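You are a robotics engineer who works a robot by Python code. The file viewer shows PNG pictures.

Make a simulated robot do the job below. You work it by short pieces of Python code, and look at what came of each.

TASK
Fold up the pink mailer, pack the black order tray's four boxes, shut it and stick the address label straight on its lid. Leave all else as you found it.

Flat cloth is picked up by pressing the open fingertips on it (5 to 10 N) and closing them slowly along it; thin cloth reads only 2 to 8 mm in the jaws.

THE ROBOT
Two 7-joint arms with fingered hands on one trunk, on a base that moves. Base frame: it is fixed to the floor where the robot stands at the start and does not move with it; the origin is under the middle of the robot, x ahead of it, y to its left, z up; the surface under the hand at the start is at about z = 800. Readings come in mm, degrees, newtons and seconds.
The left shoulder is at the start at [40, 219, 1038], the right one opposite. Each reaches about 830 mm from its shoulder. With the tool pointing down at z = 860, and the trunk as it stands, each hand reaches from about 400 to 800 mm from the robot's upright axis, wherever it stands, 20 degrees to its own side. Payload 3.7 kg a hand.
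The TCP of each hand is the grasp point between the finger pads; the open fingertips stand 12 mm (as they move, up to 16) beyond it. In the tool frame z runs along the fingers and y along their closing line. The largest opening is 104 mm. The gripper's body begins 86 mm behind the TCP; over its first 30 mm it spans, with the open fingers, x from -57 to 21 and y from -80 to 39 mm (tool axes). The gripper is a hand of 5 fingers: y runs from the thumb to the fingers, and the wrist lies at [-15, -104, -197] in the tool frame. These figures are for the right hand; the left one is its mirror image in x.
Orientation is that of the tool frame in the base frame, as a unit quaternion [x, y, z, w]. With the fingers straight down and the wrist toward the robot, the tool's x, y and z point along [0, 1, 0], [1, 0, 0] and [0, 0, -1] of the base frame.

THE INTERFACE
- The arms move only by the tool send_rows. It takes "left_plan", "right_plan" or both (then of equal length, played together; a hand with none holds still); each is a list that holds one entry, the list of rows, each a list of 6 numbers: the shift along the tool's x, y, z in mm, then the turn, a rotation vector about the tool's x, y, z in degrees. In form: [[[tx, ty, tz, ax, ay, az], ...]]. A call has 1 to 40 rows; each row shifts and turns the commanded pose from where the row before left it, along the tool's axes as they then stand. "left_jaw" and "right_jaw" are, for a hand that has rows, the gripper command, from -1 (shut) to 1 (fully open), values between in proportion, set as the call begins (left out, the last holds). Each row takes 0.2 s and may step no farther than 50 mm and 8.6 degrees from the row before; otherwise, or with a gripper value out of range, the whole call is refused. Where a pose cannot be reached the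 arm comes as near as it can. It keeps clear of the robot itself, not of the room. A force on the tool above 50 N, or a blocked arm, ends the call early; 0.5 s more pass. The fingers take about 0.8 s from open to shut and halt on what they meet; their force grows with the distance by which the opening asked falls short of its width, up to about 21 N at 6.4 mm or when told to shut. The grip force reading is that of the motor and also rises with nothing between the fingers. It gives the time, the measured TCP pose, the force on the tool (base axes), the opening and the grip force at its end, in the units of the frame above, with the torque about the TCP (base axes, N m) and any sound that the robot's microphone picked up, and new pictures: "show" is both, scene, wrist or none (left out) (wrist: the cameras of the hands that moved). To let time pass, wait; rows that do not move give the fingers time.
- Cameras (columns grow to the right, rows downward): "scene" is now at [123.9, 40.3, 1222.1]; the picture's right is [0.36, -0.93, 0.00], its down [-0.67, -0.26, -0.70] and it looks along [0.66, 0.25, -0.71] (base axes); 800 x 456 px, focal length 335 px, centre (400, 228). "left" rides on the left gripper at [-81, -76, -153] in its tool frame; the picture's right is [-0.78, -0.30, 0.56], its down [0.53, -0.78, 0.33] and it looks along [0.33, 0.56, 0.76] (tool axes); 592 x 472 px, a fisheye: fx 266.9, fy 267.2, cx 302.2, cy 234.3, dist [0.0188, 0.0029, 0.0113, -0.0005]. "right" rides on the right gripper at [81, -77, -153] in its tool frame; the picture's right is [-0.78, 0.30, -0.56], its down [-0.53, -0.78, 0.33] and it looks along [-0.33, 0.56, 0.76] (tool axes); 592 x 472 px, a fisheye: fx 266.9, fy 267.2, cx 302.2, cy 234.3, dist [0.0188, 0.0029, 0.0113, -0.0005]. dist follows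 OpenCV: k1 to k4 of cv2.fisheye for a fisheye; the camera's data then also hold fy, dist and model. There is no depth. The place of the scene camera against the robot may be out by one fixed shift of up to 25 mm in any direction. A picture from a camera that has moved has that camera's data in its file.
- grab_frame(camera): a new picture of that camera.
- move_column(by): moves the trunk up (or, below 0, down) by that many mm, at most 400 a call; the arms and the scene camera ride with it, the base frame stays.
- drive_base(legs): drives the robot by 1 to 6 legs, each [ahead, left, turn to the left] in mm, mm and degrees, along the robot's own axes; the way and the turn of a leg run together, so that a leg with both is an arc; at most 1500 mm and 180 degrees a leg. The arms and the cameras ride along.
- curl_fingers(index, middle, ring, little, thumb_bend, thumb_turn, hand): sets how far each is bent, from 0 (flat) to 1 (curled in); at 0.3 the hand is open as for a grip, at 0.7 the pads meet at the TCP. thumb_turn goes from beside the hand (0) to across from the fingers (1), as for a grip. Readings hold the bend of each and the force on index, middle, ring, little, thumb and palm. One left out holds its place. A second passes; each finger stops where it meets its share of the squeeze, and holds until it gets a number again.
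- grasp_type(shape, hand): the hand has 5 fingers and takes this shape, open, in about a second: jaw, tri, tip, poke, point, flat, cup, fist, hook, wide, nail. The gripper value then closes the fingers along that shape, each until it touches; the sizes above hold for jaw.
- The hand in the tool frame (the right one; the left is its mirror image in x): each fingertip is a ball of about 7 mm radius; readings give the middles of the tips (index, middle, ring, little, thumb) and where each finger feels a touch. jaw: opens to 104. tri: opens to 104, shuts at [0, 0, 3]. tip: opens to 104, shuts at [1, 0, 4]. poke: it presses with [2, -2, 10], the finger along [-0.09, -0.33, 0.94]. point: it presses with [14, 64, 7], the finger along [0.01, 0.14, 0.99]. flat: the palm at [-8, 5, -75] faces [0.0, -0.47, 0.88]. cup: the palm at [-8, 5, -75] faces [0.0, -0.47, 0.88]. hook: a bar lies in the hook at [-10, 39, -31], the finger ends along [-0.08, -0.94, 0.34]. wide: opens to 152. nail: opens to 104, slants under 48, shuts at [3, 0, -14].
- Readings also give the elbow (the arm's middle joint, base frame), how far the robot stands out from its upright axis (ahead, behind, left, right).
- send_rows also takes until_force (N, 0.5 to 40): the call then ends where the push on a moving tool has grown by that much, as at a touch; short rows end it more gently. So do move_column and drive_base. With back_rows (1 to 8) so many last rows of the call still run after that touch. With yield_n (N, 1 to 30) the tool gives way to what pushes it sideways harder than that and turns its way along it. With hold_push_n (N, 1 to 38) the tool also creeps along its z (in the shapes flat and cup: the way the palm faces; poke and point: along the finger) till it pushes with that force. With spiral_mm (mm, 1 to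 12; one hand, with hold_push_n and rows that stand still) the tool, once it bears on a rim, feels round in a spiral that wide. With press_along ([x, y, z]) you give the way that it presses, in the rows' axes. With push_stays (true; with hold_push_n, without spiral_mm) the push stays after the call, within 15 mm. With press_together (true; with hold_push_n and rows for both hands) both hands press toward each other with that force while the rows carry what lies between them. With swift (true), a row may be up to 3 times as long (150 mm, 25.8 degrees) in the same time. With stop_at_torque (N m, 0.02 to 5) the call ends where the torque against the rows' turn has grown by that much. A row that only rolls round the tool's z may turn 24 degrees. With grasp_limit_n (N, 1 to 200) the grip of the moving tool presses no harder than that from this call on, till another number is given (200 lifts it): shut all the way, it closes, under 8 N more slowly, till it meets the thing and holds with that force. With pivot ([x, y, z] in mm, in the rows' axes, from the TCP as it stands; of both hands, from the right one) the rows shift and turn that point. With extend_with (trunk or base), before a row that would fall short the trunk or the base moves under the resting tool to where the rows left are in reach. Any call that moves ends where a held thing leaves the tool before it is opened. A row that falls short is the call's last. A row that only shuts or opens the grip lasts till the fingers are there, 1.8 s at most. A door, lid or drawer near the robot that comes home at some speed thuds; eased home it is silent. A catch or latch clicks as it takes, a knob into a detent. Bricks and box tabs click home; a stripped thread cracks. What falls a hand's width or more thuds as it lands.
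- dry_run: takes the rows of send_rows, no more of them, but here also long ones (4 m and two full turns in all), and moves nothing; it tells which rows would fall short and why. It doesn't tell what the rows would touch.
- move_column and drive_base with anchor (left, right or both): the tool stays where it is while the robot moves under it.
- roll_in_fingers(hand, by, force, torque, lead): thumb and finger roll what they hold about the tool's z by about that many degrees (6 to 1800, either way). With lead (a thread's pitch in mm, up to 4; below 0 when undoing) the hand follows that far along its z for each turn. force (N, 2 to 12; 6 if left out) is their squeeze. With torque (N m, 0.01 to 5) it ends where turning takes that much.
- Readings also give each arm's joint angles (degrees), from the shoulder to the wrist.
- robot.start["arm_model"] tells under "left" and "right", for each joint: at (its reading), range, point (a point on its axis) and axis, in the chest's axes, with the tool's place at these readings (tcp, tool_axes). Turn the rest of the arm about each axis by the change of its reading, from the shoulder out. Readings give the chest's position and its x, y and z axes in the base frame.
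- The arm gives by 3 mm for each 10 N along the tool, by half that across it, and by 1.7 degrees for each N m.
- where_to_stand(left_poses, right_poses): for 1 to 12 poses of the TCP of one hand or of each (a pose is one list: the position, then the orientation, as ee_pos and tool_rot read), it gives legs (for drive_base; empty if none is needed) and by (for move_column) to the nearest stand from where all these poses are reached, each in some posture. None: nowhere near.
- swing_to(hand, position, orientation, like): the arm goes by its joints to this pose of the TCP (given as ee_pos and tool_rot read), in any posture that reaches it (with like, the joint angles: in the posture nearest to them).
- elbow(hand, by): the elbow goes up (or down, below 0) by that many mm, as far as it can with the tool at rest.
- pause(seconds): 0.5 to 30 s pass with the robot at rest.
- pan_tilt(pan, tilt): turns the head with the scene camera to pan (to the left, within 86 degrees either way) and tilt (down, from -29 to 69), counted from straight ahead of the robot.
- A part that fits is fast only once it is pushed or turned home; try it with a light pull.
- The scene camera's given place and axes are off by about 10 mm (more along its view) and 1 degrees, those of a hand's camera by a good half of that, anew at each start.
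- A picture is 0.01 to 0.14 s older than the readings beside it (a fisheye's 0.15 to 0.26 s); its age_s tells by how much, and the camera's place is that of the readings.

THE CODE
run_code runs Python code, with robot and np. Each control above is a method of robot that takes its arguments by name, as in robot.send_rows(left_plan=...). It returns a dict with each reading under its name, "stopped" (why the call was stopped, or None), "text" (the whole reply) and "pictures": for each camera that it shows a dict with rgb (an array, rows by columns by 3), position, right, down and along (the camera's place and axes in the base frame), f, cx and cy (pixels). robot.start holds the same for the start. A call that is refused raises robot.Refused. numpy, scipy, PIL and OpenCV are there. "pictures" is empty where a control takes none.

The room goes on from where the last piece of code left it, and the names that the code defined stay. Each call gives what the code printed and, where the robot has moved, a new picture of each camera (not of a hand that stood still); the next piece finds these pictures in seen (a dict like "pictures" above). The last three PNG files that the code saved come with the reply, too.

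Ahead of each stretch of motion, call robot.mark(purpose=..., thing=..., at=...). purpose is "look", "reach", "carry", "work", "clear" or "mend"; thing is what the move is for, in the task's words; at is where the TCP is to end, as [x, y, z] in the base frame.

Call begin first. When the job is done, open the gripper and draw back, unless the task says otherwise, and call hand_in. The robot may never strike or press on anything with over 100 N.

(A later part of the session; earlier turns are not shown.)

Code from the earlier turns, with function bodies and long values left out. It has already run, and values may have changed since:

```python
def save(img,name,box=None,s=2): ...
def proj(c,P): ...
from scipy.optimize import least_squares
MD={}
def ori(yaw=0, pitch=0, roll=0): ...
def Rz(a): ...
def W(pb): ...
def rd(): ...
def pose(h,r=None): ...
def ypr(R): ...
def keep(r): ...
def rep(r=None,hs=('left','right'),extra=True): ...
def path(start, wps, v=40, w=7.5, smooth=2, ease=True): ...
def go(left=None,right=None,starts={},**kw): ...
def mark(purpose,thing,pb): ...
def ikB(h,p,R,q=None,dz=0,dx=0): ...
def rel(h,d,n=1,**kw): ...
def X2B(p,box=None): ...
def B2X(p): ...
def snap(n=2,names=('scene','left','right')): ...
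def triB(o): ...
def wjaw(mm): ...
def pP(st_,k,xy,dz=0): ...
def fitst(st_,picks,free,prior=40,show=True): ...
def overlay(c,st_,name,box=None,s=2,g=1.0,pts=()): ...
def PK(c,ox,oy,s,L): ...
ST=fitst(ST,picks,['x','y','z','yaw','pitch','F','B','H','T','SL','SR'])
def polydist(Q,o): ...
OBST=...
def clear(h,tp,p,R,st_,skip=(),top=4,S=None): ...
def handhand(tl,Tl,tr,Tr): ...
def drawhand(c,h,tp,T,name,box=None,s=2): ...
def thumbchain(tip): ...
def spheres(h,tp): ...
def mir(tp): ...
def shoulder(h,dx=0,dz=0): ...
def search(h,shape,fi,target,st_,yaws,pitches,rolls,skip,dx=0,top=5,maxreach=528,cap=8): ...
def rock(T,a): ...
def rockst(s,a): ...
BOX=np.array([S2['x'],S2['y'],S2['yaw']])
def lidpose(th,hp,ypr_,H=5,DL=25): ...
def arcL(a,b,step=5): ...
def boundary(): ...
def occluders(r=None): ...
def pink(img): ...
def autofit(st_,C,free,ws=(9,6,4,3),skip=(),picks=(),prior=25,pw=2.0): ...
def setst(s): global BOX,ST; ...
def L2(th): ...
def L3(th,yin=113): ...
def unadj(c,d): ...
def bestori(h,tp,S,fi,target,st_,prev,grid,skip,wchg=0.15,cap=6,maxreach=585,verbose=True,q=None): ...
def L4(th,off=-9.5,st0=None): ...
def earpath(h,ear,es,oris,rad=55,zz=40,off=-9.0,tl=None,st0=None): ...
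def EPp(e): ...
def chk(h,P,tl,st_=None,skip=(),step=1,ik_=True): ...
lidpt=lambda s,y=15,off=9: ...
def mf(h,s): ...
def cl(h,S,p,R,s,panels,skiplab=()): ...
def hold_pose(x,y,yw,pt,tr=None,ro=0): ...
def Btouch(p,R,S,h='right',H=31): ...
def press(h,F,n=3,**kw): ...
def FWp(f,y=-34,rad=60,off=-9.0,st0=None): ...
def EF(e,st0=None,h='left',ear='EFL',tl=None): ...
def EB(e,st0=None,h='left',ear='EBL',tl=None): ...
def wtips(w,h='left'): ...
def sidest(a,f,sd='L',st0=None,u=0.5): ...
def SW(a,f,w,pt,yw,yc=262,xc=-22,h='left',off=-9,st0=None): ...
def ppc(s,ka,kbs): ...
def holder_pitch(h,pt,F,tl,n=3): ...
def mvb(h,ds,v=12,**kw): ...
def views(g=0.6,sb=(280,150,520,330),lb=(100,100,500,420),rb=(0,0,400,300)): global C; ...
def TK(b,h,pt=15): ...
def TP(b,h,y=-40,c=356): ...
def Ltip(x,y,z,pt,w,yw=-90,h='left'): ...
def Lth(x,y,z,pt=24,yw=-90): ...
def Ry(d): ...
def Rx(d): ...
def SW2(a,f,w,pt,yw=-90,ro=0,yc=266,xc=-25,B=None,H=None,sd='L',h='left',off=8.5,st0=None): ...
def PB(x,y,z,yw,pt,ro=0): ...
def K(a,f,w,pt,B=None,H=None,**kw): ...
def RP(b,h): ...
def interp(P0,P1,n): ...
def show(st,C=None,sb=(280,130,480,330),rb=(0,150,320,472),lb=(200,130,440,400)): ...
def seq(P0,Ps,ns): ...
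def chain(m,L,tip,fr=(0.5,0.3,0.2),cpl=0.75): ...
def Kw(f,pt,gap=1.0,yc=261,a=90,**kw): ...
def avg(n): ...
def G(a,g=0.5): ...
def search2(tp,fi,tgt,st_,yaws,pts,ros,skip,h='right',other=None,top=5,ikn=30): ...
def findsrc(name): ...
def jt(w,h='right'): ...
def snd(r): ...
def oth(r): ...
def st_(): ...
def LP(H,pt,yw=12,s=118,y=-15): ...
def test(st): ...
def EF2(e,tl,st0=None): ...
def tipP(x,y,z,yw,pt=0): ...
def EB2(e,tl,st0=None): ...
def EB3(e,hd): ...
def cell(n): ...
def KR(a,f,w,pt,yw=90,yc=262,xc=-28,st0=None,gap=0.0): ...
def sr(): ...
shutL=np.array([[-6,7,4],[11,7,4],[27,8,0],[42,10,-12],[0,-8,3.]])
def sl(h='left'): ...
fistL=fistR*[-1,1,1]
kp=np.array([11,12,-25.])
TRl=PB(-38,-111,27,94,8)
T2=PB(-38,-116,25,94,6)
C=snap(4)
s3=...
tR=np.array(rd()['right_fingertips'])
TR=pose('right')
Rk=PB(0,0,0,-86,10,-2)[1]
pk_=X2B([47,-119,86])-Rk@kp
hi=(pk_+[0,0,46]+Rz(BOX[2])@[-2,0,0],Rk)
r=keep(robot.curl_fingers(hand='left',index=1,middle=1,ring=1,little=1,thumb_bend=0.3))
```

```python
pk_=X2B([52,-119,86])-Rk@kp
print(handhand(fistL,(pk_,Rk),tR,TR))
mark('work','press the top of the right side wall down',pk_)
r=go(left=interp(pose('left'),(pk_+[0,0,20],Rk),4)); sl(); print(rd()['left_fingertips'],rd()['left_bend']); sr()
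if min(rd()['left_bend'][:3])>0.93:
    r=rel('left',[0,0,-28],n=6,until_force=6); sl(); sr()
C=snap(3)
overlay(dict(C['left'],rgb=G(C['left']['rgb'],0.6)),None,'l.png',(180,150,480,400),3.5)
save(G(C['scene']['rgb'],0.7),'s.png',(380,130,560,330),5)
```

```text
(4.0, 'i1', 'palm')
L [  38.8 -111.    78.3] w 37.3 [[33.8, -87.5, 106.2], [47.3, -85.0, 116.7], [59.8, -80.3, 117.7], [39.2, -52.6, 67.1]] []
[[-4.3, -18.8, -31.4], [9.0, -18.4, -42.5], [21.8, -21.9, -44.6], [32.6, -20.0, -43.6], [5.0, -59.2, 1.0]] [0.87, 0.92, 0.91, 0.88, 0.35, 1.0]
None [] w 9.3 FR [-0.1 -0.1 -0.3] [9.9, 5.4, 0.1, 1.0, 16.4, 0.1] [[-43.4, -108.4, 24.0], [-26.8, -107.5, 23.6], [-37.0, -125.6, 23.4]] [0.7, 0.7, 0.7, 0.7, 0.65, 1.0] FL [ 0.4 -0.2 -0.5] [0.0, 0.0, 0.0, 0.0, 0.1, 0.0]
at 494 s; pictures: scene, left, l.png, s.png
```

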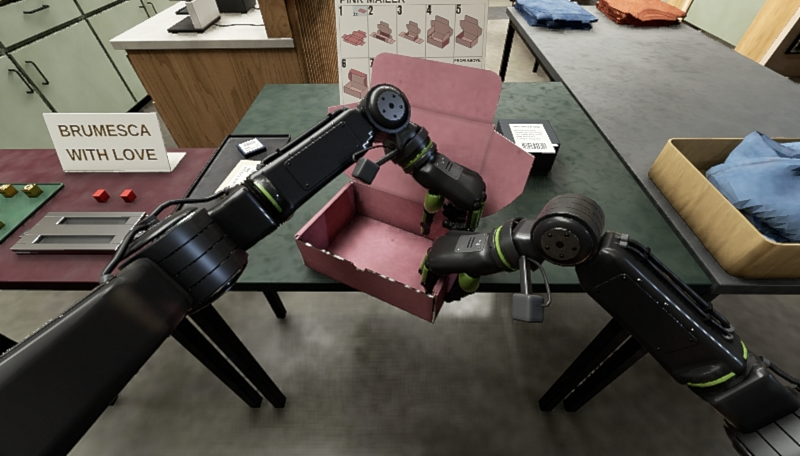

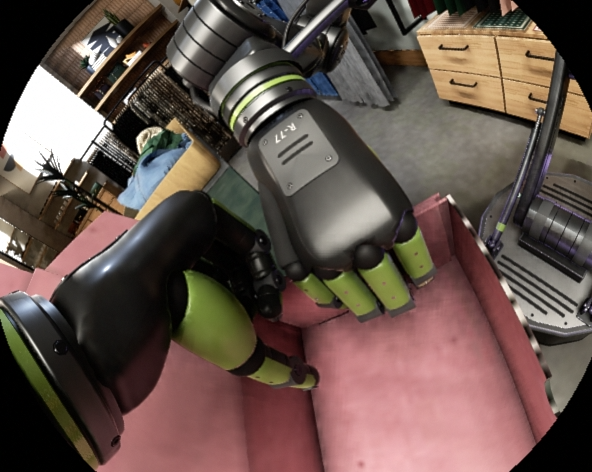

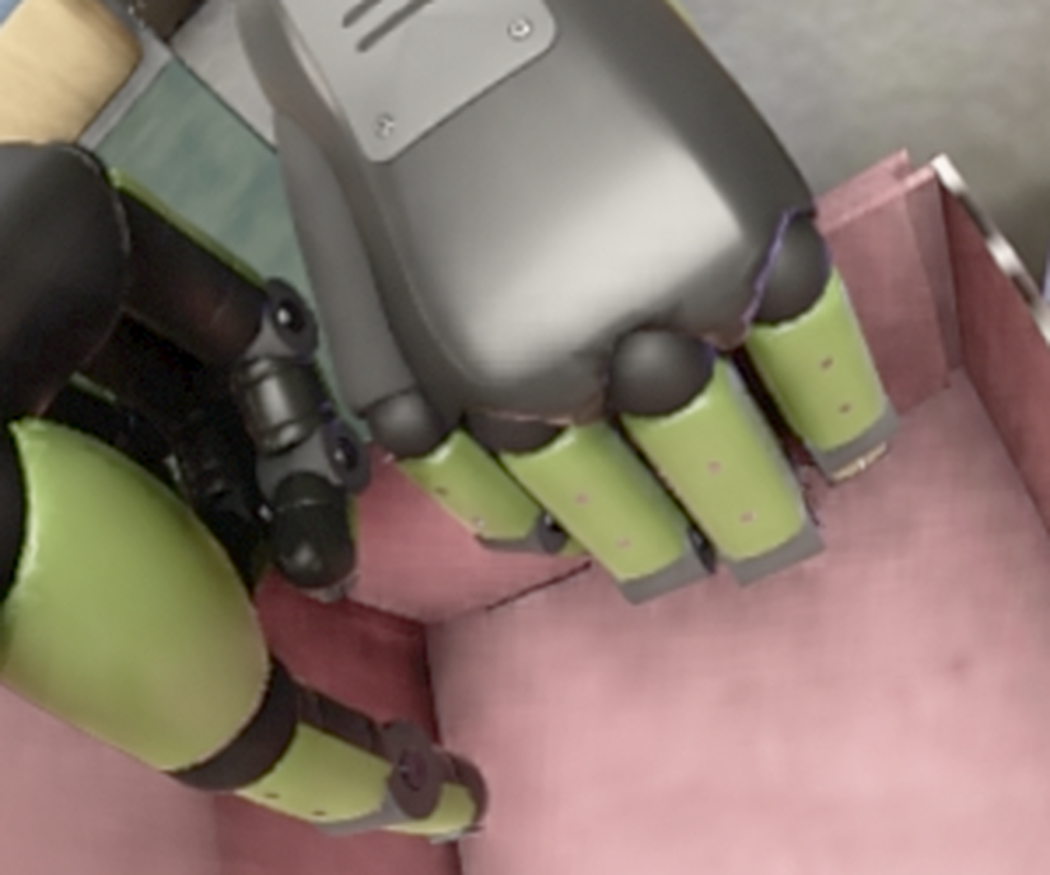

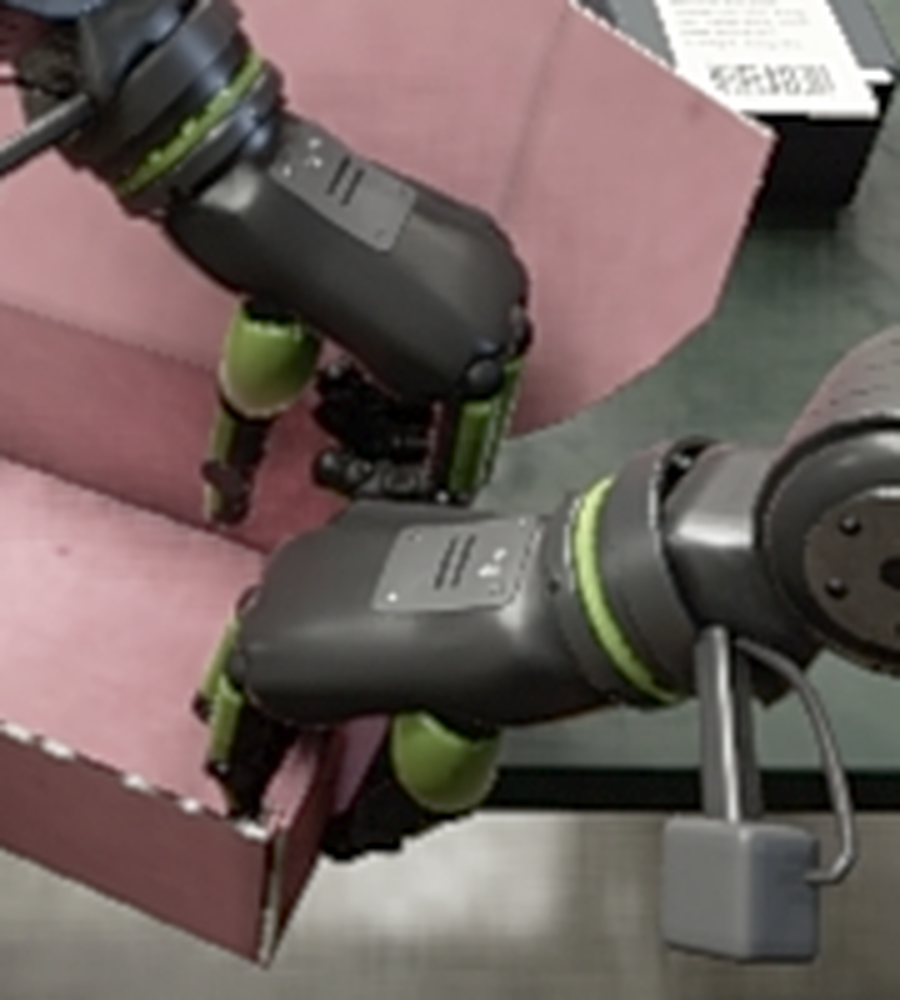

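```python
r=rel('left',[0,0,-28],n=6,until_force=6); sl(); sr()
if not any('click' in l for l in oth(r)):
    r=press('left',25,n=5); sl(); sr(); print(r.get('left_mean force'))
C=snap(3)
overlay(dict(C['left'],rgb=G(C['left']['rgb'],0.6)),None,'l.png',(180,150,480,400),3.5)
save(G(C['right']['rgb'],0.6),'r.png',(190,130,400,340),4.5)
```

```text
L [  39.6 -111.9   55.1] w 57.4 [[34.4, -92.9, 105.0], [49.6, -95.9, 110.9], [64.4, -89.1, 114.8], [40.2, -53.6, 43.8]] [None, [50.6, -114.6, 83.6], None, None, None]
stopped in row 6 (left hand): the force on the tool changed by as much as was asked; the commanded pose now lies on the row's line, as far along as the tool got ["stopped in row 6 (left hand): the force on the tool changed by as much as was asked; the commanded pose now lies on the row's line, as far along as the tool got"] w 9.2 FR [ 0.7  1.  -0.6] [9.7, 5.3, 0.9, 0.9, 16.5, 0.1] [[-43.7, -106.5, 23.4], [-26.9, -107.2, 23.5], [-37.0, -125.4, 23.3]] [0.7, 0.7, 0.7, 0.71, 0.65, 1.0] FL [ 0.8 -0.2  0.9] [0.0, 1.1, 0.1, 0.1, 0.0, 0.0]
L [  39.2 -111.1   53.7] w 64.6 [[34.5, -95.1, 110.0], [51.0, -92.7, 109.5], [64.2, -88.5, 112.8], [40.1, -52.9, 41.6]] [None, [49.3, -115.0, 82.7], None, [91.1, -111.4, 98.2], None]
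None ['heard: click, click'] w 9.0 FR [ 1.   0.5 -0.3] [9.3, 5.0, 1.0, 1.1, 16.3, 0.0] [[-45.3, -106.2, 21.4], [-28.5, -107.0, 21.5], [-38.6, -125.1, 21.3]] [0.7, 0.7, 0.7, 0.71, 0.65, 1.0] FL [-3.  -0.  24.5] [0.0, 24.5, 0.1, 0.6, 0.1, 0.0]
[-2.43, 1.93, 17.54]
at 498 s; pictures: scene, left, l.png, r.png
```

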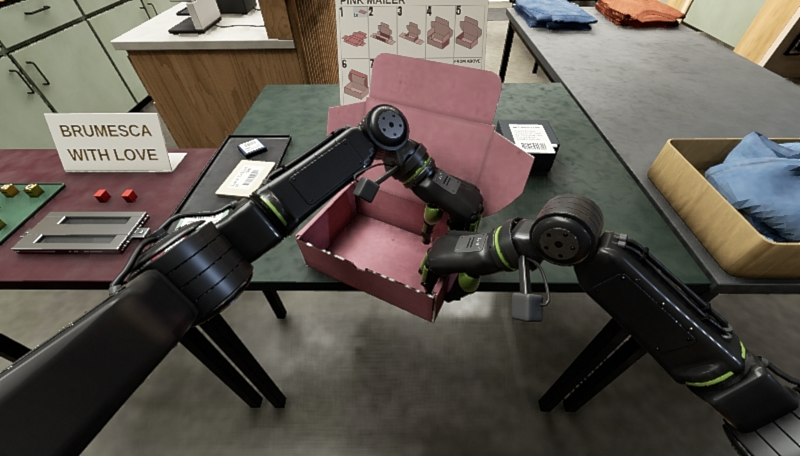

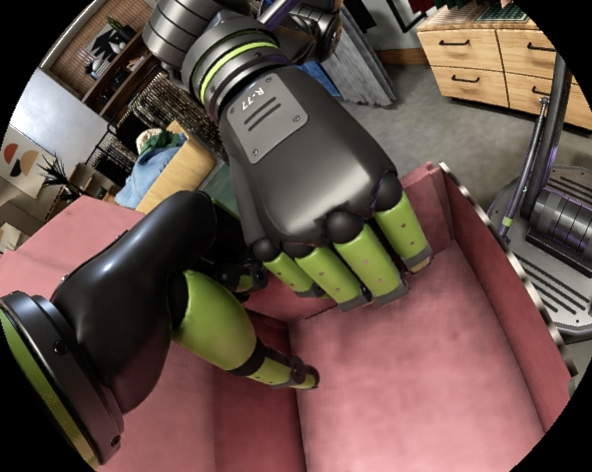

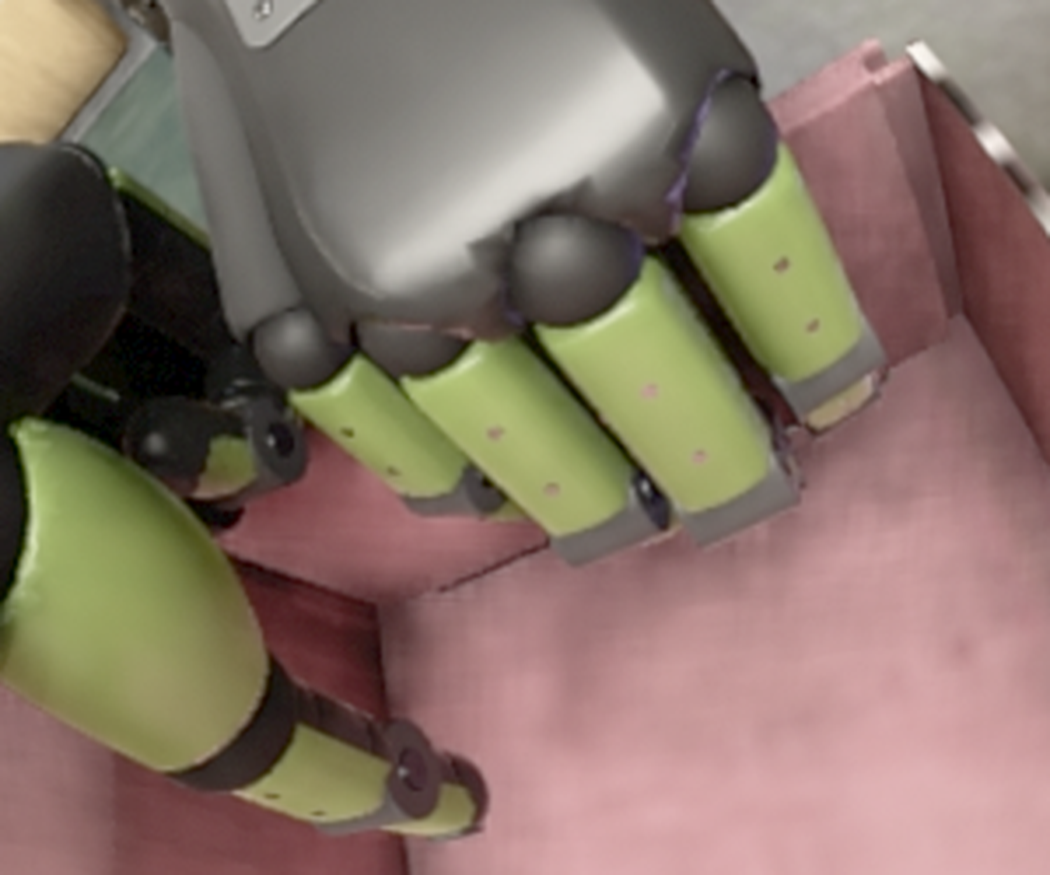

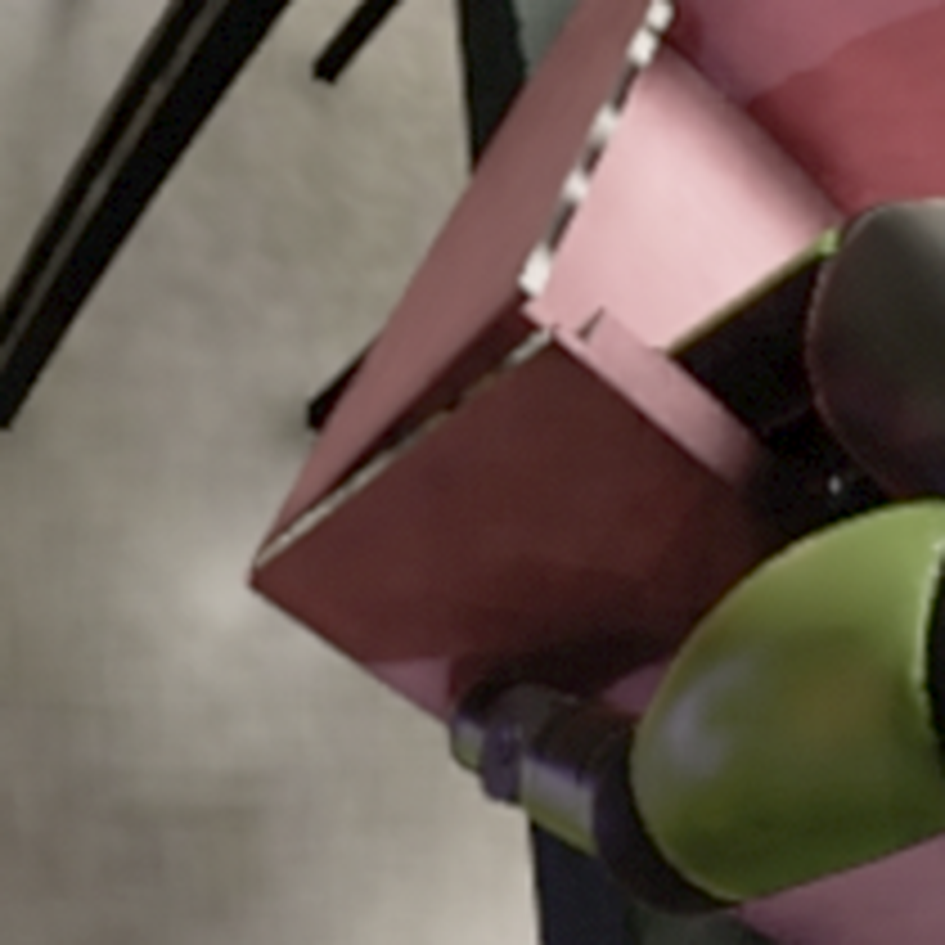

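```python
setst(dict(ST,UR=85,IR=95,SR=90,B=88,H=-22))
C=snap(6)
save(G(C['scene']['rgb'],0.8),'s.png',(170,125,310,235),7)
print(findsrc('onz')[-1][1],findsrc('triB')[-1][1],findsrc('orthoB')[-1][1],findsrc('cam')[-1][1],findsrc('avg')[-1][1])
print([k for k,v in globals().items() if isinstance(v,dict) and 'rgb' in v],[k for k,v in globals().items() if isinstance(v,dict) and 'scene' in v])
print(OBST, MD['left']['rng'].round(0).tolist())
```

```text
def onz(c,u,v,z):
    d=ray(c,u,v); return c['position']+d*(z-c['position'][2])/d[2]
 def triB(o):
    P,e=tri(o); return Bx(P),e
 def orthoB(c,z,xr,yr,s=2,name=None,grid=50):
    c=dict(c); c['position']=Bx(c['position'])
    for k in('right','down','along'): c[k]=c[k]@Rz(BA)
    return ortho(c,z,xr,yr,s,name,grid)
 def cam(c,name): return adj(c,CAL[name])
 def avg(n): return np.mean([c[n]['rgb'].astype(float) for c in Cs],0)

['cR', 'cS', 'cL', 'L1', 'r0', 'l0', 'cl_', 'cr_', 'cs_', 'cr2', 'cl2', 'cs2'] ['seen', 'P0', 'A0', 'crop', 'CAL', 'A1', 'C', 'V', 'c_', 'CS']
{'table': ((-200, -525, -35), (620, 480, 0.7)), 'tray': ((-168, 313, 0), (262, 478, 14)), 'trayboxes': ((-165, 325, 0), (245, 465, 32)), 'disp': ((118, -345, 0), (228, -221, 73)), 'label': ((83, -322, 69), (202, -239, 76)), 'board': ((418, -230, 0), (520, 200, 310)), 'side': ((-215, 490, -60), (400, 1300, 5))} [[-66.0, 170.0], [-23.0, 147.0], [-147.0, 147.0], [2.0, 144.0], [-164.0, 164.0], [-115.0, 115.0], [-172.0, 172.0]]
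at 498 s; pictures: s.png
```

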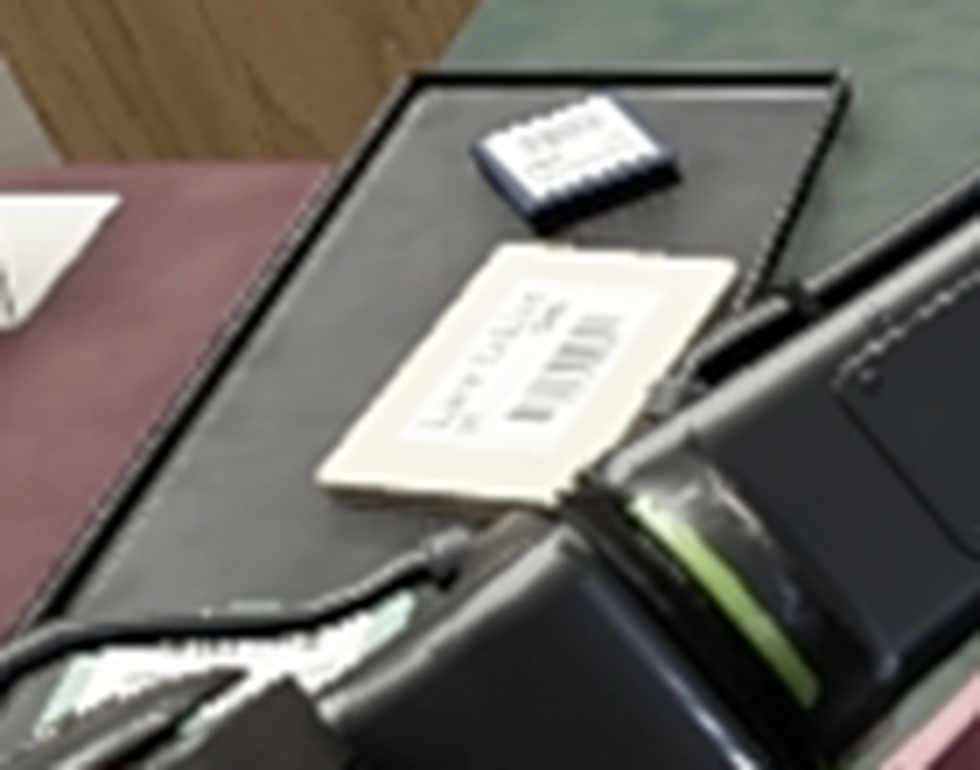

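```python
pL,RL=pose('left'); pR,RR=pose('right')
upL=(pL+[-3,2,80],RL)
HOV=(np.array([-150,320,165.]),ori(-80,4,0))
wL=[(np.array([-185,40,175.]),ori(-104,8,0)),(np.array([-185,200,185.]),ori(-90,5,0)),HOV]
PLs=path(upL,wL,v=44)
# box carry
relR=(B2X(pR),Rz(BOX[2]).T@RR)
def boxpose(x,y,yaw,dz=0): return (X2B(relR[0],(x,y,yaw))+[0,0,dz],Rz(yaw)@relR[1])
bw=[(-150,30,-24,3),(-110,43,-12,3),(-70,55,0,3),(-70,55,0,0.5)]
PRs=[(pR,RR)]*3+path((pR,RR),[boxpose(*b) for b in bw],v=20,w=4)
print(len(PLs),len(PRs),relR[0],ypr(relR[1]))
tR=np.array(rd()['right_fingertips']); q=None
for i in range(max(len(PLs),len(PRs))):
    a=PLs[min(i,len(PLs)-1)]; b=PRs[min(i,len(PRs)-1)]
    yaw=ypr(b[1])[0]-ypr(relR[1])[0]; o=b[0]-Rz(yaw)@relR[0]; s=dict(ST,x=o[0],y=o[1],yaw=yaw)
    q,tx=ikB('left',*a,q)
    print(a[0].round(0),clear('left',wtips(100,'left'),*a,s,[],2),handhand(wtips(100,'left'),a,tR,b)[0],tx[:17],'|',o.round(0),round(yaw),ikB('right',*b)[1][:17])
```

```text
11 11 [ -38.7 -115.4   23.3] [93.3  6.2 -0. ]
[-172.  -66.  140.] [(35.8, 'DR', 'l3'), (44.6, 'H', 'l3')] 3.9 e   0 a  0 mar  3 | [-155.   29.    0.] -25 e   0 a  0 mar  3
[-177.  -26.  153.] [(59.0, 'H', 'l3'), (59.3, 'DR', 'l3')] 15.1 e   0 a  0 mar  3 | [-155.   29.    0.] -25 e   0 a  0 mar  3
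[-182.   13.  166.] [(81.8, 'H', 'l3'), (87.2, 'UR', 'i3')] 40.5 e   0 a  0 mar  3 | [-155.   29.    0.] -25 e   0 a  0 mar  3
[-185.   54.  175.] [(82.9, 'F', 't3'), (91.1, 'UL', 't3')] 61.7 e   0 a  0 mar  3 | [-149.   31.    2.] -24 e   0 a  0 mar  3
[-185.   96.  178.] [(80.6, 'UL', 't3'), (80.9, 'F', 't3')] 86.7 e   0 a  0 mar  3 | [-136.   35.    3.] -20 e   0 a  0 mar  3
[-185.  138.  181.] [(84.4, 'SL', 't3'), (84.5, 'UL', 't3')] 120.5 e   0 a  0 mar  3 | [-123.   39.    3.] -16 e   0 a  0 mar  4
[-185.  180.  184.] [(97.2, 'F', 'm3'), (102.5, 'SL', 't3')] 158.9 e   0 a  0 mar  3 | [-111.   43.    3.] -12 e   0 a  0 mar  4
[-179.  220.  182.] [(92.9, 'UL', 'm3'), (93.6, 'IL', 'm3')] 196.9 e   0 a  0 mar  3 | [-98.  47.   3.] -9 e   0 a  0 mar  4
[-167.  260.  175.] [(88.3, 'UL', 'm3'), (88.9, 'SL', 'm3')] 233.3 e   0 a  0 mar  2 | [-86.  51.   3.] -5 e   0 a  0 mar  4
[-156.  300.  168.] [(99.4, 'UL', 'i3'), (99.5, 'SL', 'i3')] 270.6 e   0 a  0 mar  2 | [-75.  54.   2.] -1 e   0 a  0 mar  3
[-150.  320.  165.] [(110.2, 'UL', 'i3'), (110.3, 'SL', 'i3')] 290.0 e   0 a  0 mar  2 | [-70.  55.   0.] 0 e   0 a  0 mar  3
at 498 s; pictures: none, as the robot has not moved
```

```python
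upL=(pL+[0,0,88],RL)
mark('clear','top of the right side wall',upL[0])
r=go(left=interp((pL,RL),upL,3)); print(oth(r),B2X(pose('left')[0]))
wL=[(X2B([30,-20,165]),ori(-106,8,0)),(np.array([-160,200,185.]),ori(-90,5,0)),HOV]
PLs=path(pose('left'),wL,v=42)
pR,RR=pose('right'); relR=(B2X(pR),Rz(BOX[2]).T@RR)
PRs=[(pR,RR)]*3+path((pR,RR),[boxpose(*b) for b in bw],v=18,w=4)
mark('carry','pink mailer',PRs[-1][0])
r=go(left=PLs,right=PRs,left_jaw=wjaw(112)); rep(); print(oth(r))
setst(dict(ST,x=-70,y=55,yaw=0))
C=snap(3)
overlay(C['scene'],ST,'s.png',(150,40,560,300),2.6)
save(G(C['left']['rgb'],0.8),'l.png',None,1.8)
```

```text
[] [  42.2 -110.8  128.4]
t 502.6 stopped: None {'right_touch': [[5.6, 3.6, 2.1], [-10.8, 3.2, 2.3], [-27.4, 1.2, -2.3], [-42.0, 0.2, -13.1], [-0.4, -5.9, 1.9]]}
 L p[-149.5  319.6  166.5] ypr[-80.    3.9   0.3] F[-0.1 -0.5  0.1] w111.4 ff[0.1, 0.1, 0.1, 0.1, 0.0, 0.1] q[66, 53, -41, 75, 104, -94, -60]
    idx [-144.8  255.9  170.8] mid [-128.   260.5  168.9] thumb [-159.6  381.6  162.6]
 R p[-107.7  -60.9   25.2] ypr[93.2  6.  -0.1] F[0.3 0.6 0.1] w8.5 ff[9.4, 6.1, 1.5, 0.6, 17.3, 0.0] q[56, 18, -42, 63, 83, -84, -65]
    idx [-114.3  -51.7   23.2] mid [-98.  -52.6  23. ] thumb [-107.   -71.3   22.7]
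[]
at 503 s; pictures: scene, right, left, s.png, l.png
```

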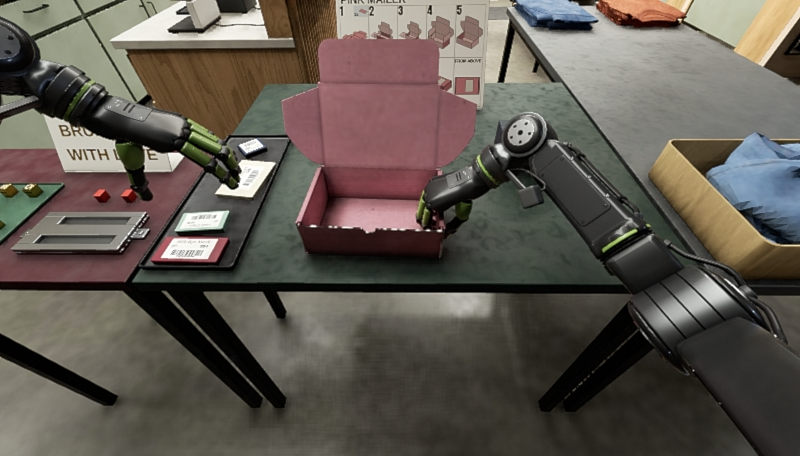

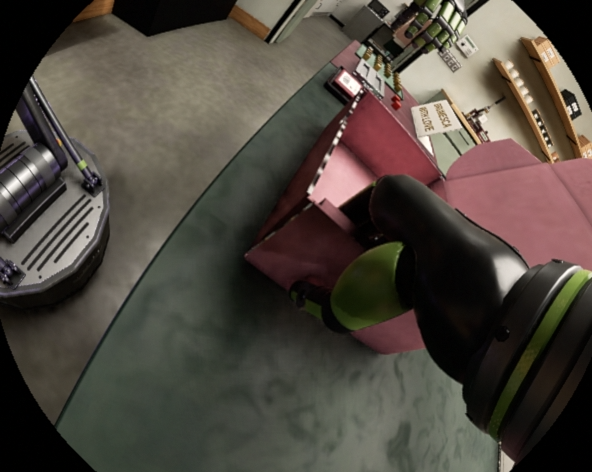

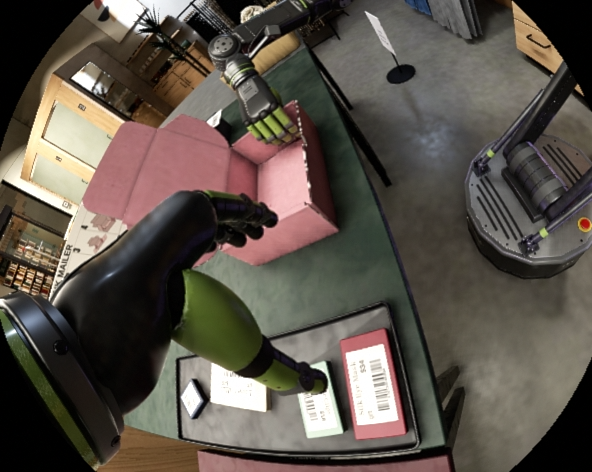

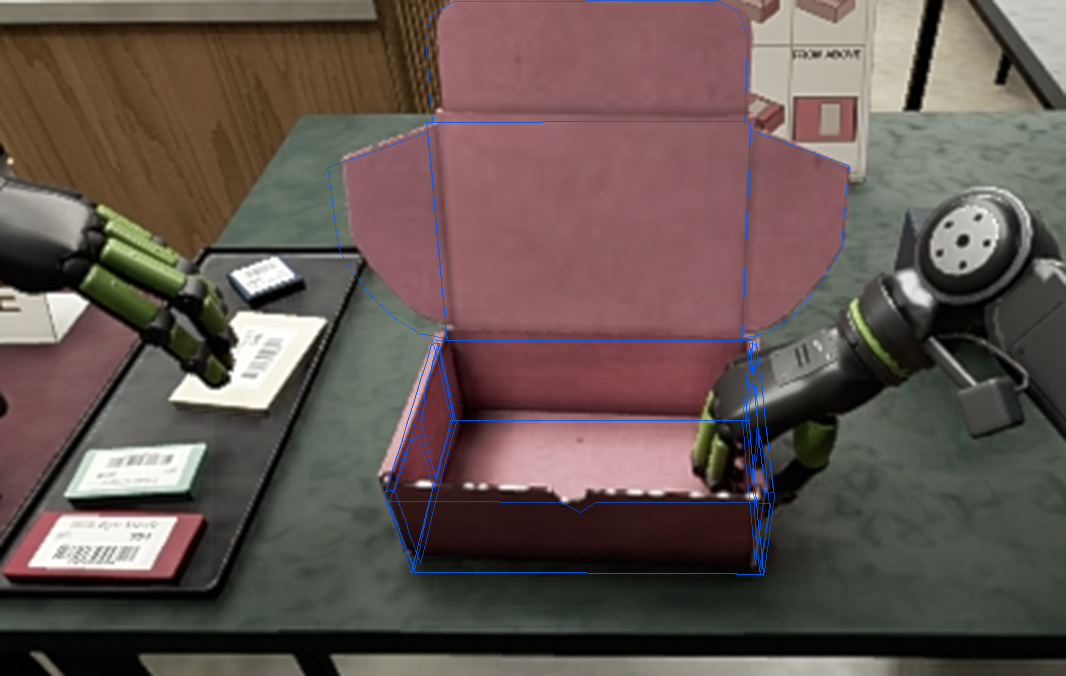

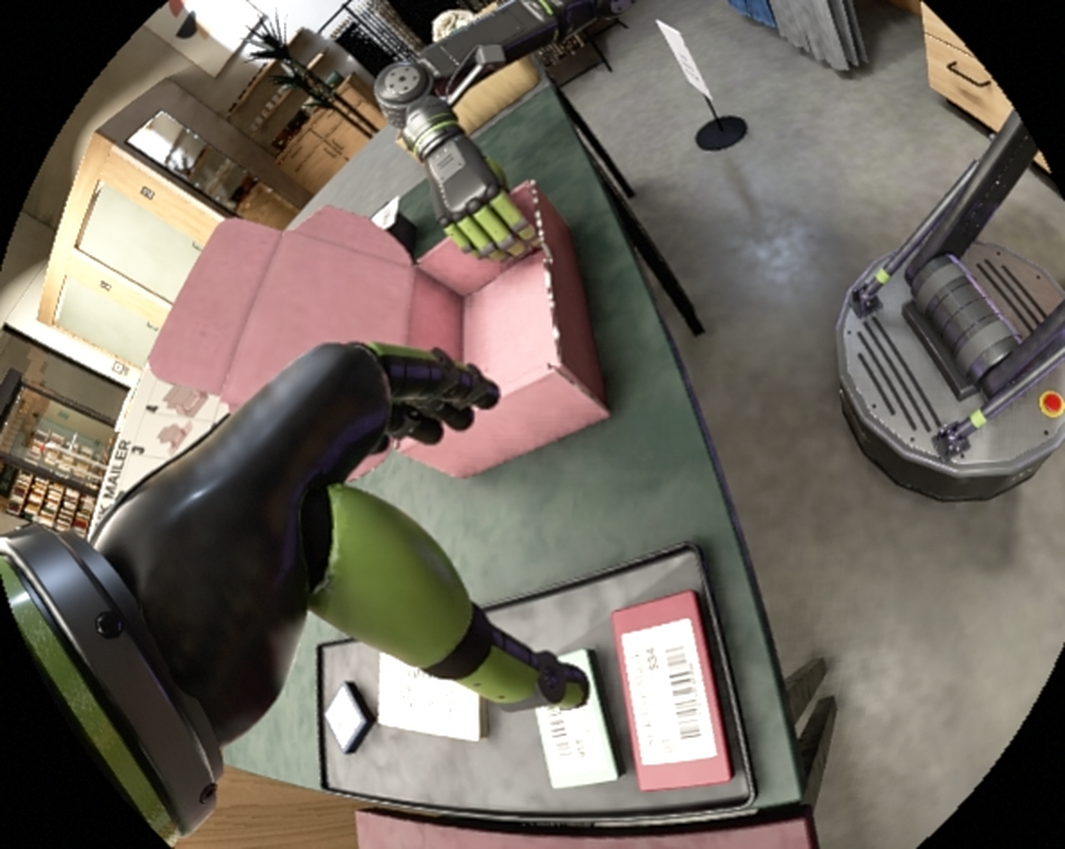

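```python
C=snap(8); CT=C
save(G(C['scene']['rgb'],0.7),'s.png',(135,128,295,278),7)
save(G(C['left']['rgb'],1.0),'l1.png',(285,295,425,455),7)
save(G(C['left']['rgb'],1.0),'l2.png',(170,335,290,445),9)
```

```text
at 503 s; pictures: s.png, l1.png, l2.png
```

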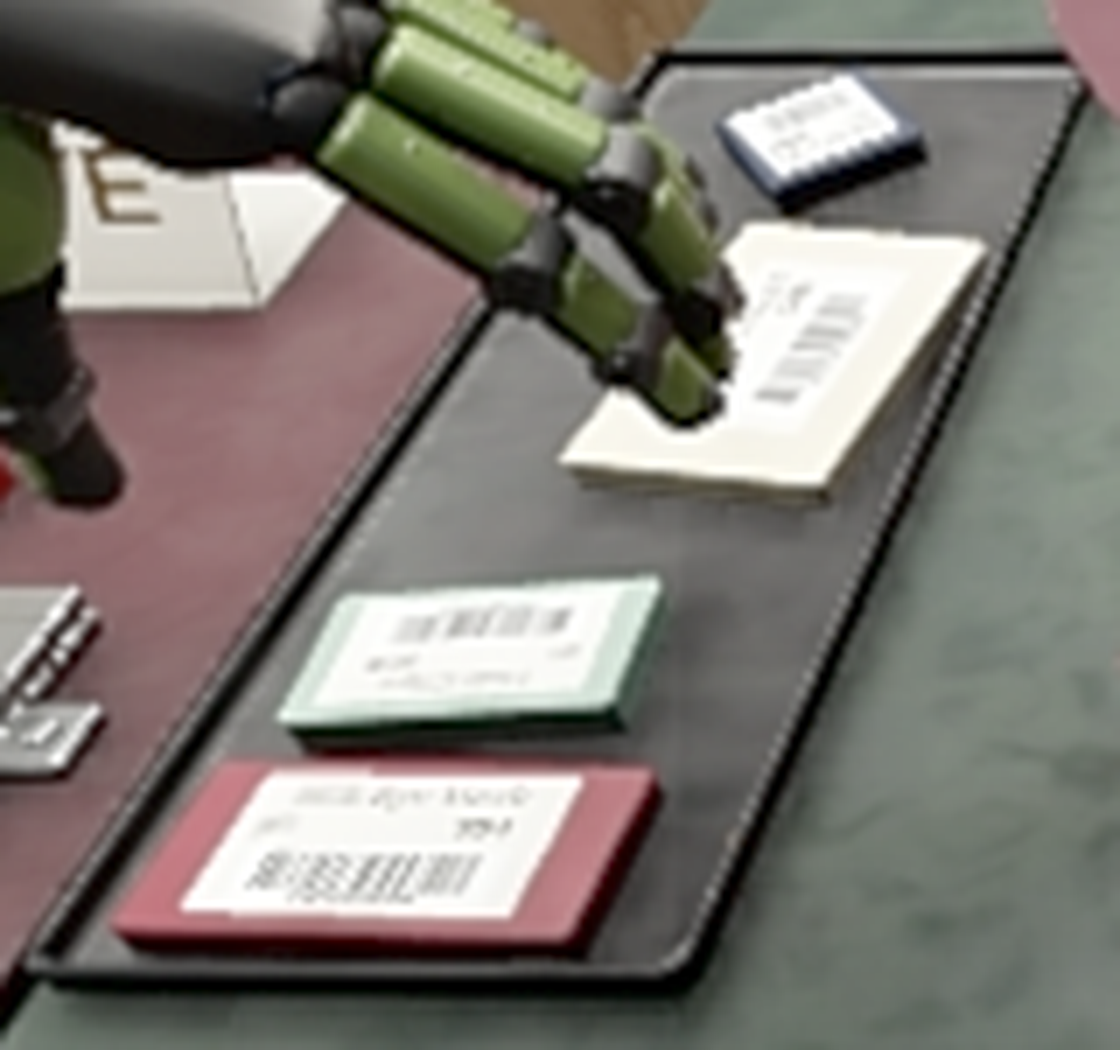

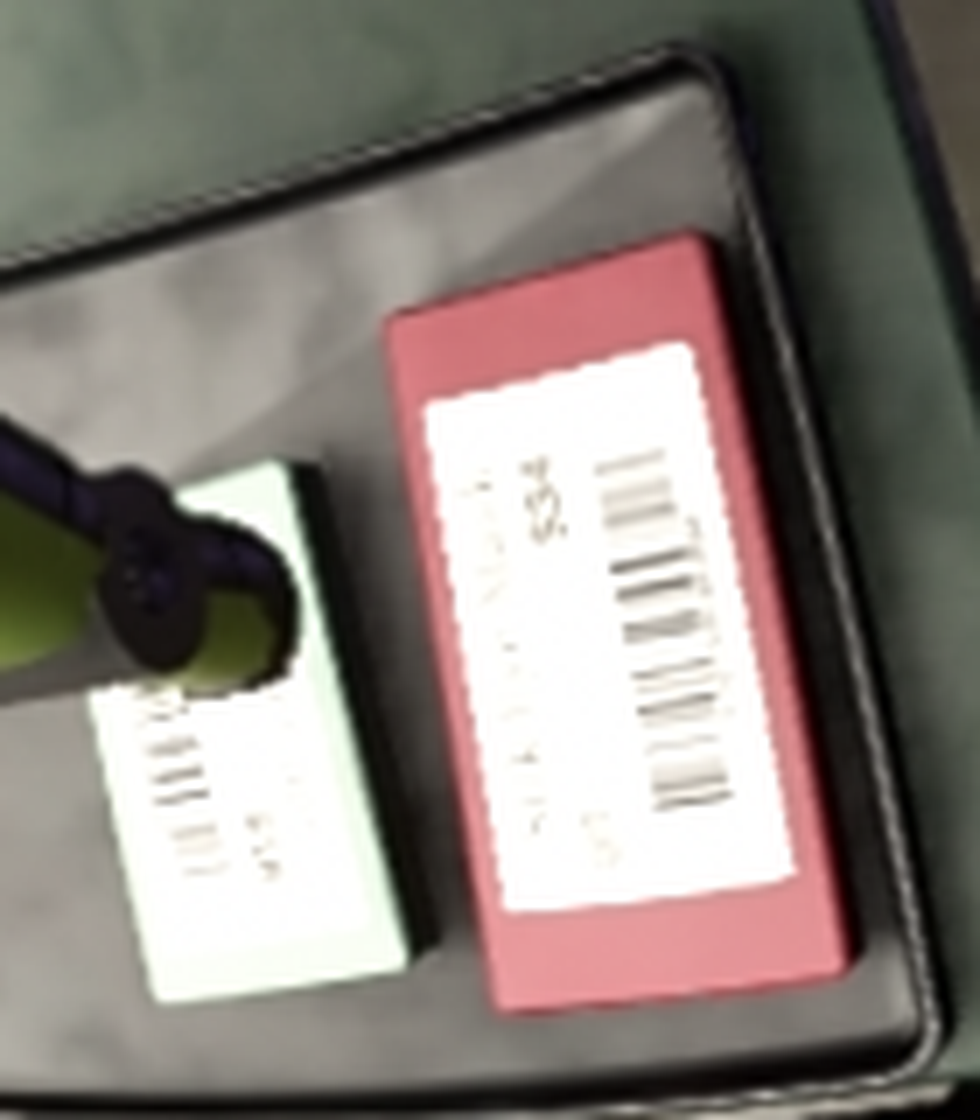

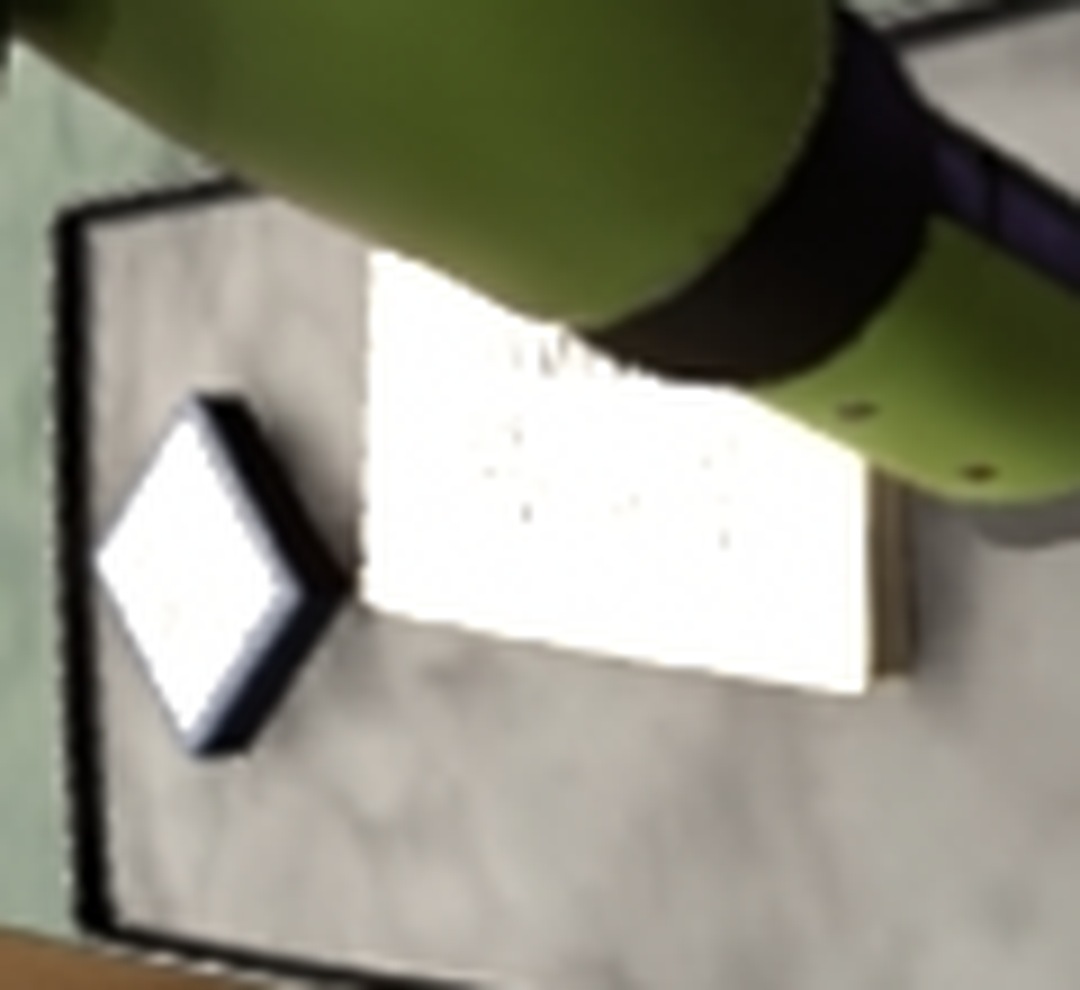

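```python
def cub(b,s): return np.array([b[0],b[1],0])+Rz(b[2])@np.array([s[0]*b[3]/2,s[1]*b[4]/2,0])+[0,0,b[6]+(b[5] if s[2] else 0)]
def fitcub(b0,obs,z0=None):
    def f(x): return np.r_[np.concatenate([proj(c,W(cub(x,s)))-uv for c,s,uv in obs]),(x[6]-(z0 or 3.5))/(0.3 if z0 else 3)]
    so=least_squares(f,np.array(b0,float),loss='soft_l1'); print(so.x.round(1),'res',np.hypot(*so.fun[:-1].reshape(-1,2).T).round(1)); return so.x
def OB(c,ox,oy,s,L): return [(c,k,np.array([ox+uv[0]/s,oy+uv[1]/s])) for k,uv in L]
S_,L_=CT['scene'],CT['left']
obs={}
obs['red']=OB(S_,135,128,7,[((-1,1,1),(112,927)),((-1,-1,1),(574,938)),((1,-1,1),(655,766)),((1,1,1),(222,762)),((-1,-1,0),(585,958)),((1,-1,0),(662,795))])+OB(L_,285,295,7,[((1,-1,1),(383,318)),((-1,-1,1),(700,230)),((-1,1,1),(848,972)),((1,1,1),(497,1013)),((-1,-1,0),(722,245)),((-1,1,0),(865,955))])
obs['mint']=OB(S_,135,128,7,[((-1,1,1),(278,720)),((-1,-1,1),(615,705)),((1,-1,1),(660,575)),((1,1,1),(340,595)),((-1,1,0),(300,748)),((-1,-1,0),(625,730))])+OB(L_,285,295,7,[((-1,-1,1),(283,458)),((-1,1,1),(410,965)),((1,1,1),(158,1003)),((-1,-1,0),(322,465)),((-1,1,0),(440,943))])
obs['cream']=OB(S_,135,128,7,[((-1,1,1),(558,462)),((-1,-1,1),(825,487)),((1,-1,1),(985,243)),((1,1,1),(745,222)),((-1,1,0),(580,485)),((-1,-1,0),(830,505))])+OB(L_,170,335,9,[((1,1,1),(362,600)),((-1,1,1),(865,692)),((-1,1,0),(912,678))])
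obs['blue']=OB(S_,135,128,7,[((-1,1,1),(770,193)),((1,1,1),(716,125)),((1,-1,1),(860,68)),((-1,-1,1),(922,132)),((-1,1,0),(787,214)),((-1,-1,0),(928,156))])+OB(L_,170,335,9,[((-1,1,1),(305,590)),((1,1,1),(200,757)),((1,-1,1),(92,555)),((-1,-1,1),(195,395)),((-1,1,0),(352,583)),((1,1,0),(245,752)),((-1,-1,0),(240,397))])
B0={'red':[-135,400,0,58,115,14,3],'mint':[-58,410,5,48,90,14,3],'cream':[80,372,-6,130,88,10,3],'blue':[205,400,35,50,55,14,3]}
IT={k:fitcub(B0[k],obs[k]) for k in B0}
# tray rim corners
for nm,us,ul in [('near right',(690,968),(285+715/7,295+55/7)),('near left',(35,965),(285+935/7,295+1050/7)),('far left',(660,52),(170+82/9,335+925/9)),('far right',(1085,52),(170+60/9,335+212/9))]:
    print(nm,triB([(S_,135+us[0]/7,128+us[1]/7),(L_,*ul)]))
for k,b in IT.items(): print(k,[cub(b,(i,j,1))[:2].round(0).tolist() for i,j in((-1,-1),(-1,1),(1,1),(1,-1))])
```

```text
[-137.7  392.9   -1.    56.6  118.    11.2    7.6] res [0.5 1.  0.2 0.8 0.5 1.5 0.8 0.7 0.4 0.4 0.7 0.3]
[-67.5 399.4   5.   49.3  88.6  12.7   9.2] res [0.5 1.1 0.2 1.1 0.4 0.5 0.6 0.1 0.3 0.5 1.1]
[ 72.  358.8  -7.5 124.3  83.8  11.3   9.2] res [1.2 1.1 0.3 1.2 0.3 0.6 0.8 0.3 0.8]
[194.2 386.6  40.9  52.8  53.9  11.5  11.4] res [1.1 0.3 0.4 0.2 0.1 0.5 0.2 0.1 0.9 0.4 0.7 0.4 0.3]
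near right (array([-174. ,  304.6,   11.9]), [array([-0.4,  0.6]), array([-1. , -0.2])])
near left (array([-175.3,  467.5,   15.8]), [array([ 0.4, -0.3]), array([0.7, 0.3])])
far left (array([248. , 464.5,  21.8]), [array([-0. , -0.3]), array([ 0.4, -0. ])])
far right (array([250.4, 305.3,  20.1]), [array([-0. , -0.2]), array([ 0.3, -0. ])])
red [[-167.0, 334.0], [-165.0, 452.0], [-108.0, 451.0], [-110.0, 333.0]]
mint [[-88.0, 353.0], [-96.0, 441.0], [-47.0, 446.0], [-39.0, 357.0]]
cream [[5.0, 325.0], [16.0, 409.0], [139.0, 392.0], [128.0, 309.0]]
blue [[192.0, 349.0], [157.0, 390.0], [197.0, 424.0], [232.0, 384.0]]
at 503 s; pictures: none, as the robot has not moved
```

```python
pR,RR=pose('right')
RDY=(np.array([-255,-225,175.]),ori(62,8,0))
PRs=[(pR,RR)]+path((pR,RR),[(pR+[0,-1,50],RR),(pR+[-8,-10,105],RR),(pR+[-70,-90,150],ori(78,8,0)),RDY],v=36)
A1=(np.array([-145,394,62.]),ori(-91,0,0))
PLs=path(pose('left'),[(np.array([-147,372,120.]),ori(-87,1,0)),A1],v=22)
q=None
for x in PRs:
    q,tx=ikB('right',*x,q); print(x[0].round(0),clear('right',wtips(32,'right'),*x,ST,[],2),tx[:17])
print(ikB('left',*A1)[1],ikB('left',A1[0]-[0,0,45],A1[1])[1])
mark('reach','red box on the order tray',A1[0]-[0,0,48])
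r=go(left=PLs,right=PRs,left_jaw=wjaw(132),right_jaw=wjaw(32)); rep(); print(oth(r),rd()['left_fingertips'])
C=snap(5)
save(G(C['left']['rgb'],1.0),'l.png',(150,130,450,460),3.2)
overlay(C['scene'],ST,'s.png',(100,40,520,300),2.6)
```

```text
[-108.  -61.   25.] [(6.3, 'SR', 't3'), (9.3, 'EFR', 't3')] e   0 a  0 mar  3
[-108.  -61.   41.] [(6.6, 'SR', 't3'), (9.6, 'EFR', 't3')] e   0 a  0 mar  3
[-108.  -63.   74.] [(8.0, 'SR', 't3'), (11.0, 'EFR', 't3')] e   0 a  0 mar  3
[-112.  -67.  105.] [(18.9, 'SR', 't3'), (19.0, 'UR', 't3')] e   0 a  0 mar  3
[-121.  -78.  132.] [(39.4, 'UR', 'm3'), (40.0, 'IR', 'm3')] e   0 a  0 mar  3
[-138.  -99.  146.] [(54.2, 'UR', 'm3'), (54.9, 'SR', 'm3')] e   0 a  0 mar  3
[-156. -123.  159.] [(73.6, 'UR', 'm3'), (74.1, 'SR', 'm3')] e   0 a  0 mar  3
[-175. -146.  171.] [(96.5, 'SR', 'm3'), (96.6, 'UR', 'm3')] e   0 a  0 mar  4
[-197. -169.  175.] [(116.9, 'SR', 'm3'), (117.7, 'UR', 'm3')] e   0 a  0 mar  4
[-220. -191.  175.] [(138.6, 'SR', 'm2'), (139.7, 'UR', 'm2')] e   0 a  0 mar  3
[-243. -214.  175.] [(161.9, 'SR', 'm2'), (163.1, 'F', 'm2')] e   0 a  0 mar  2
[-255. -225.  175.] [(169.0, 'table', 'm3'), (174.6, 'SR', 'm2')] e   0 a  0 mar  2
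e   0 a  0 mar  21 q[ 69.  52. -61.  53. 109. -94. -92.] elb[-420.  465.  256.] wr[-128.  498.  259.] e   0 a  0 mar  23 q[ 63.  49. -57.  50. 106. -92. -96.] elb[-418.  456.  233.] wr[-128.  498.  214.]
t 505.5 stopped: None {}
 L p[-149.2  393.6   61.2] ypr[-90.9   0.   -0.5] F[ 0.3 -0.1  0.4] w132.9 ff[0.1, 0.0, 0.0, 0.0, 0.0, 0.0] q[62, 49, -44, 54, 99, -100, -90]
    idx [-156.4  320.    67. ] mid [-139.5  320.5   66.7] thumb [-148.8  467.7   68. ]
 R p[-254.7 -224.5  174.5] ypr[62.2  8.   0.2] F[-0.7 -0.5  0.7] w32.3 ff[0.0, 0.0, 0.1, 0.1, 0.0, 0.0] q[34, 60, -12, 119, 95, -82, -20]
    idx [-248.5 -200.4  174.9] mid [-234.7 -208.7  174.3] thumb [-265.5 -245.3  168.1]
[] [[-6.1, 73.8, -5.7], [10.8, 73.0, -5.6], [27.8, 72.6, -8.1], [43.1, 67.8, -28.6], [-0.8, -74.0, -6.9]]
at 505 s; pictures: scene, right, left, l.png, s.png
```

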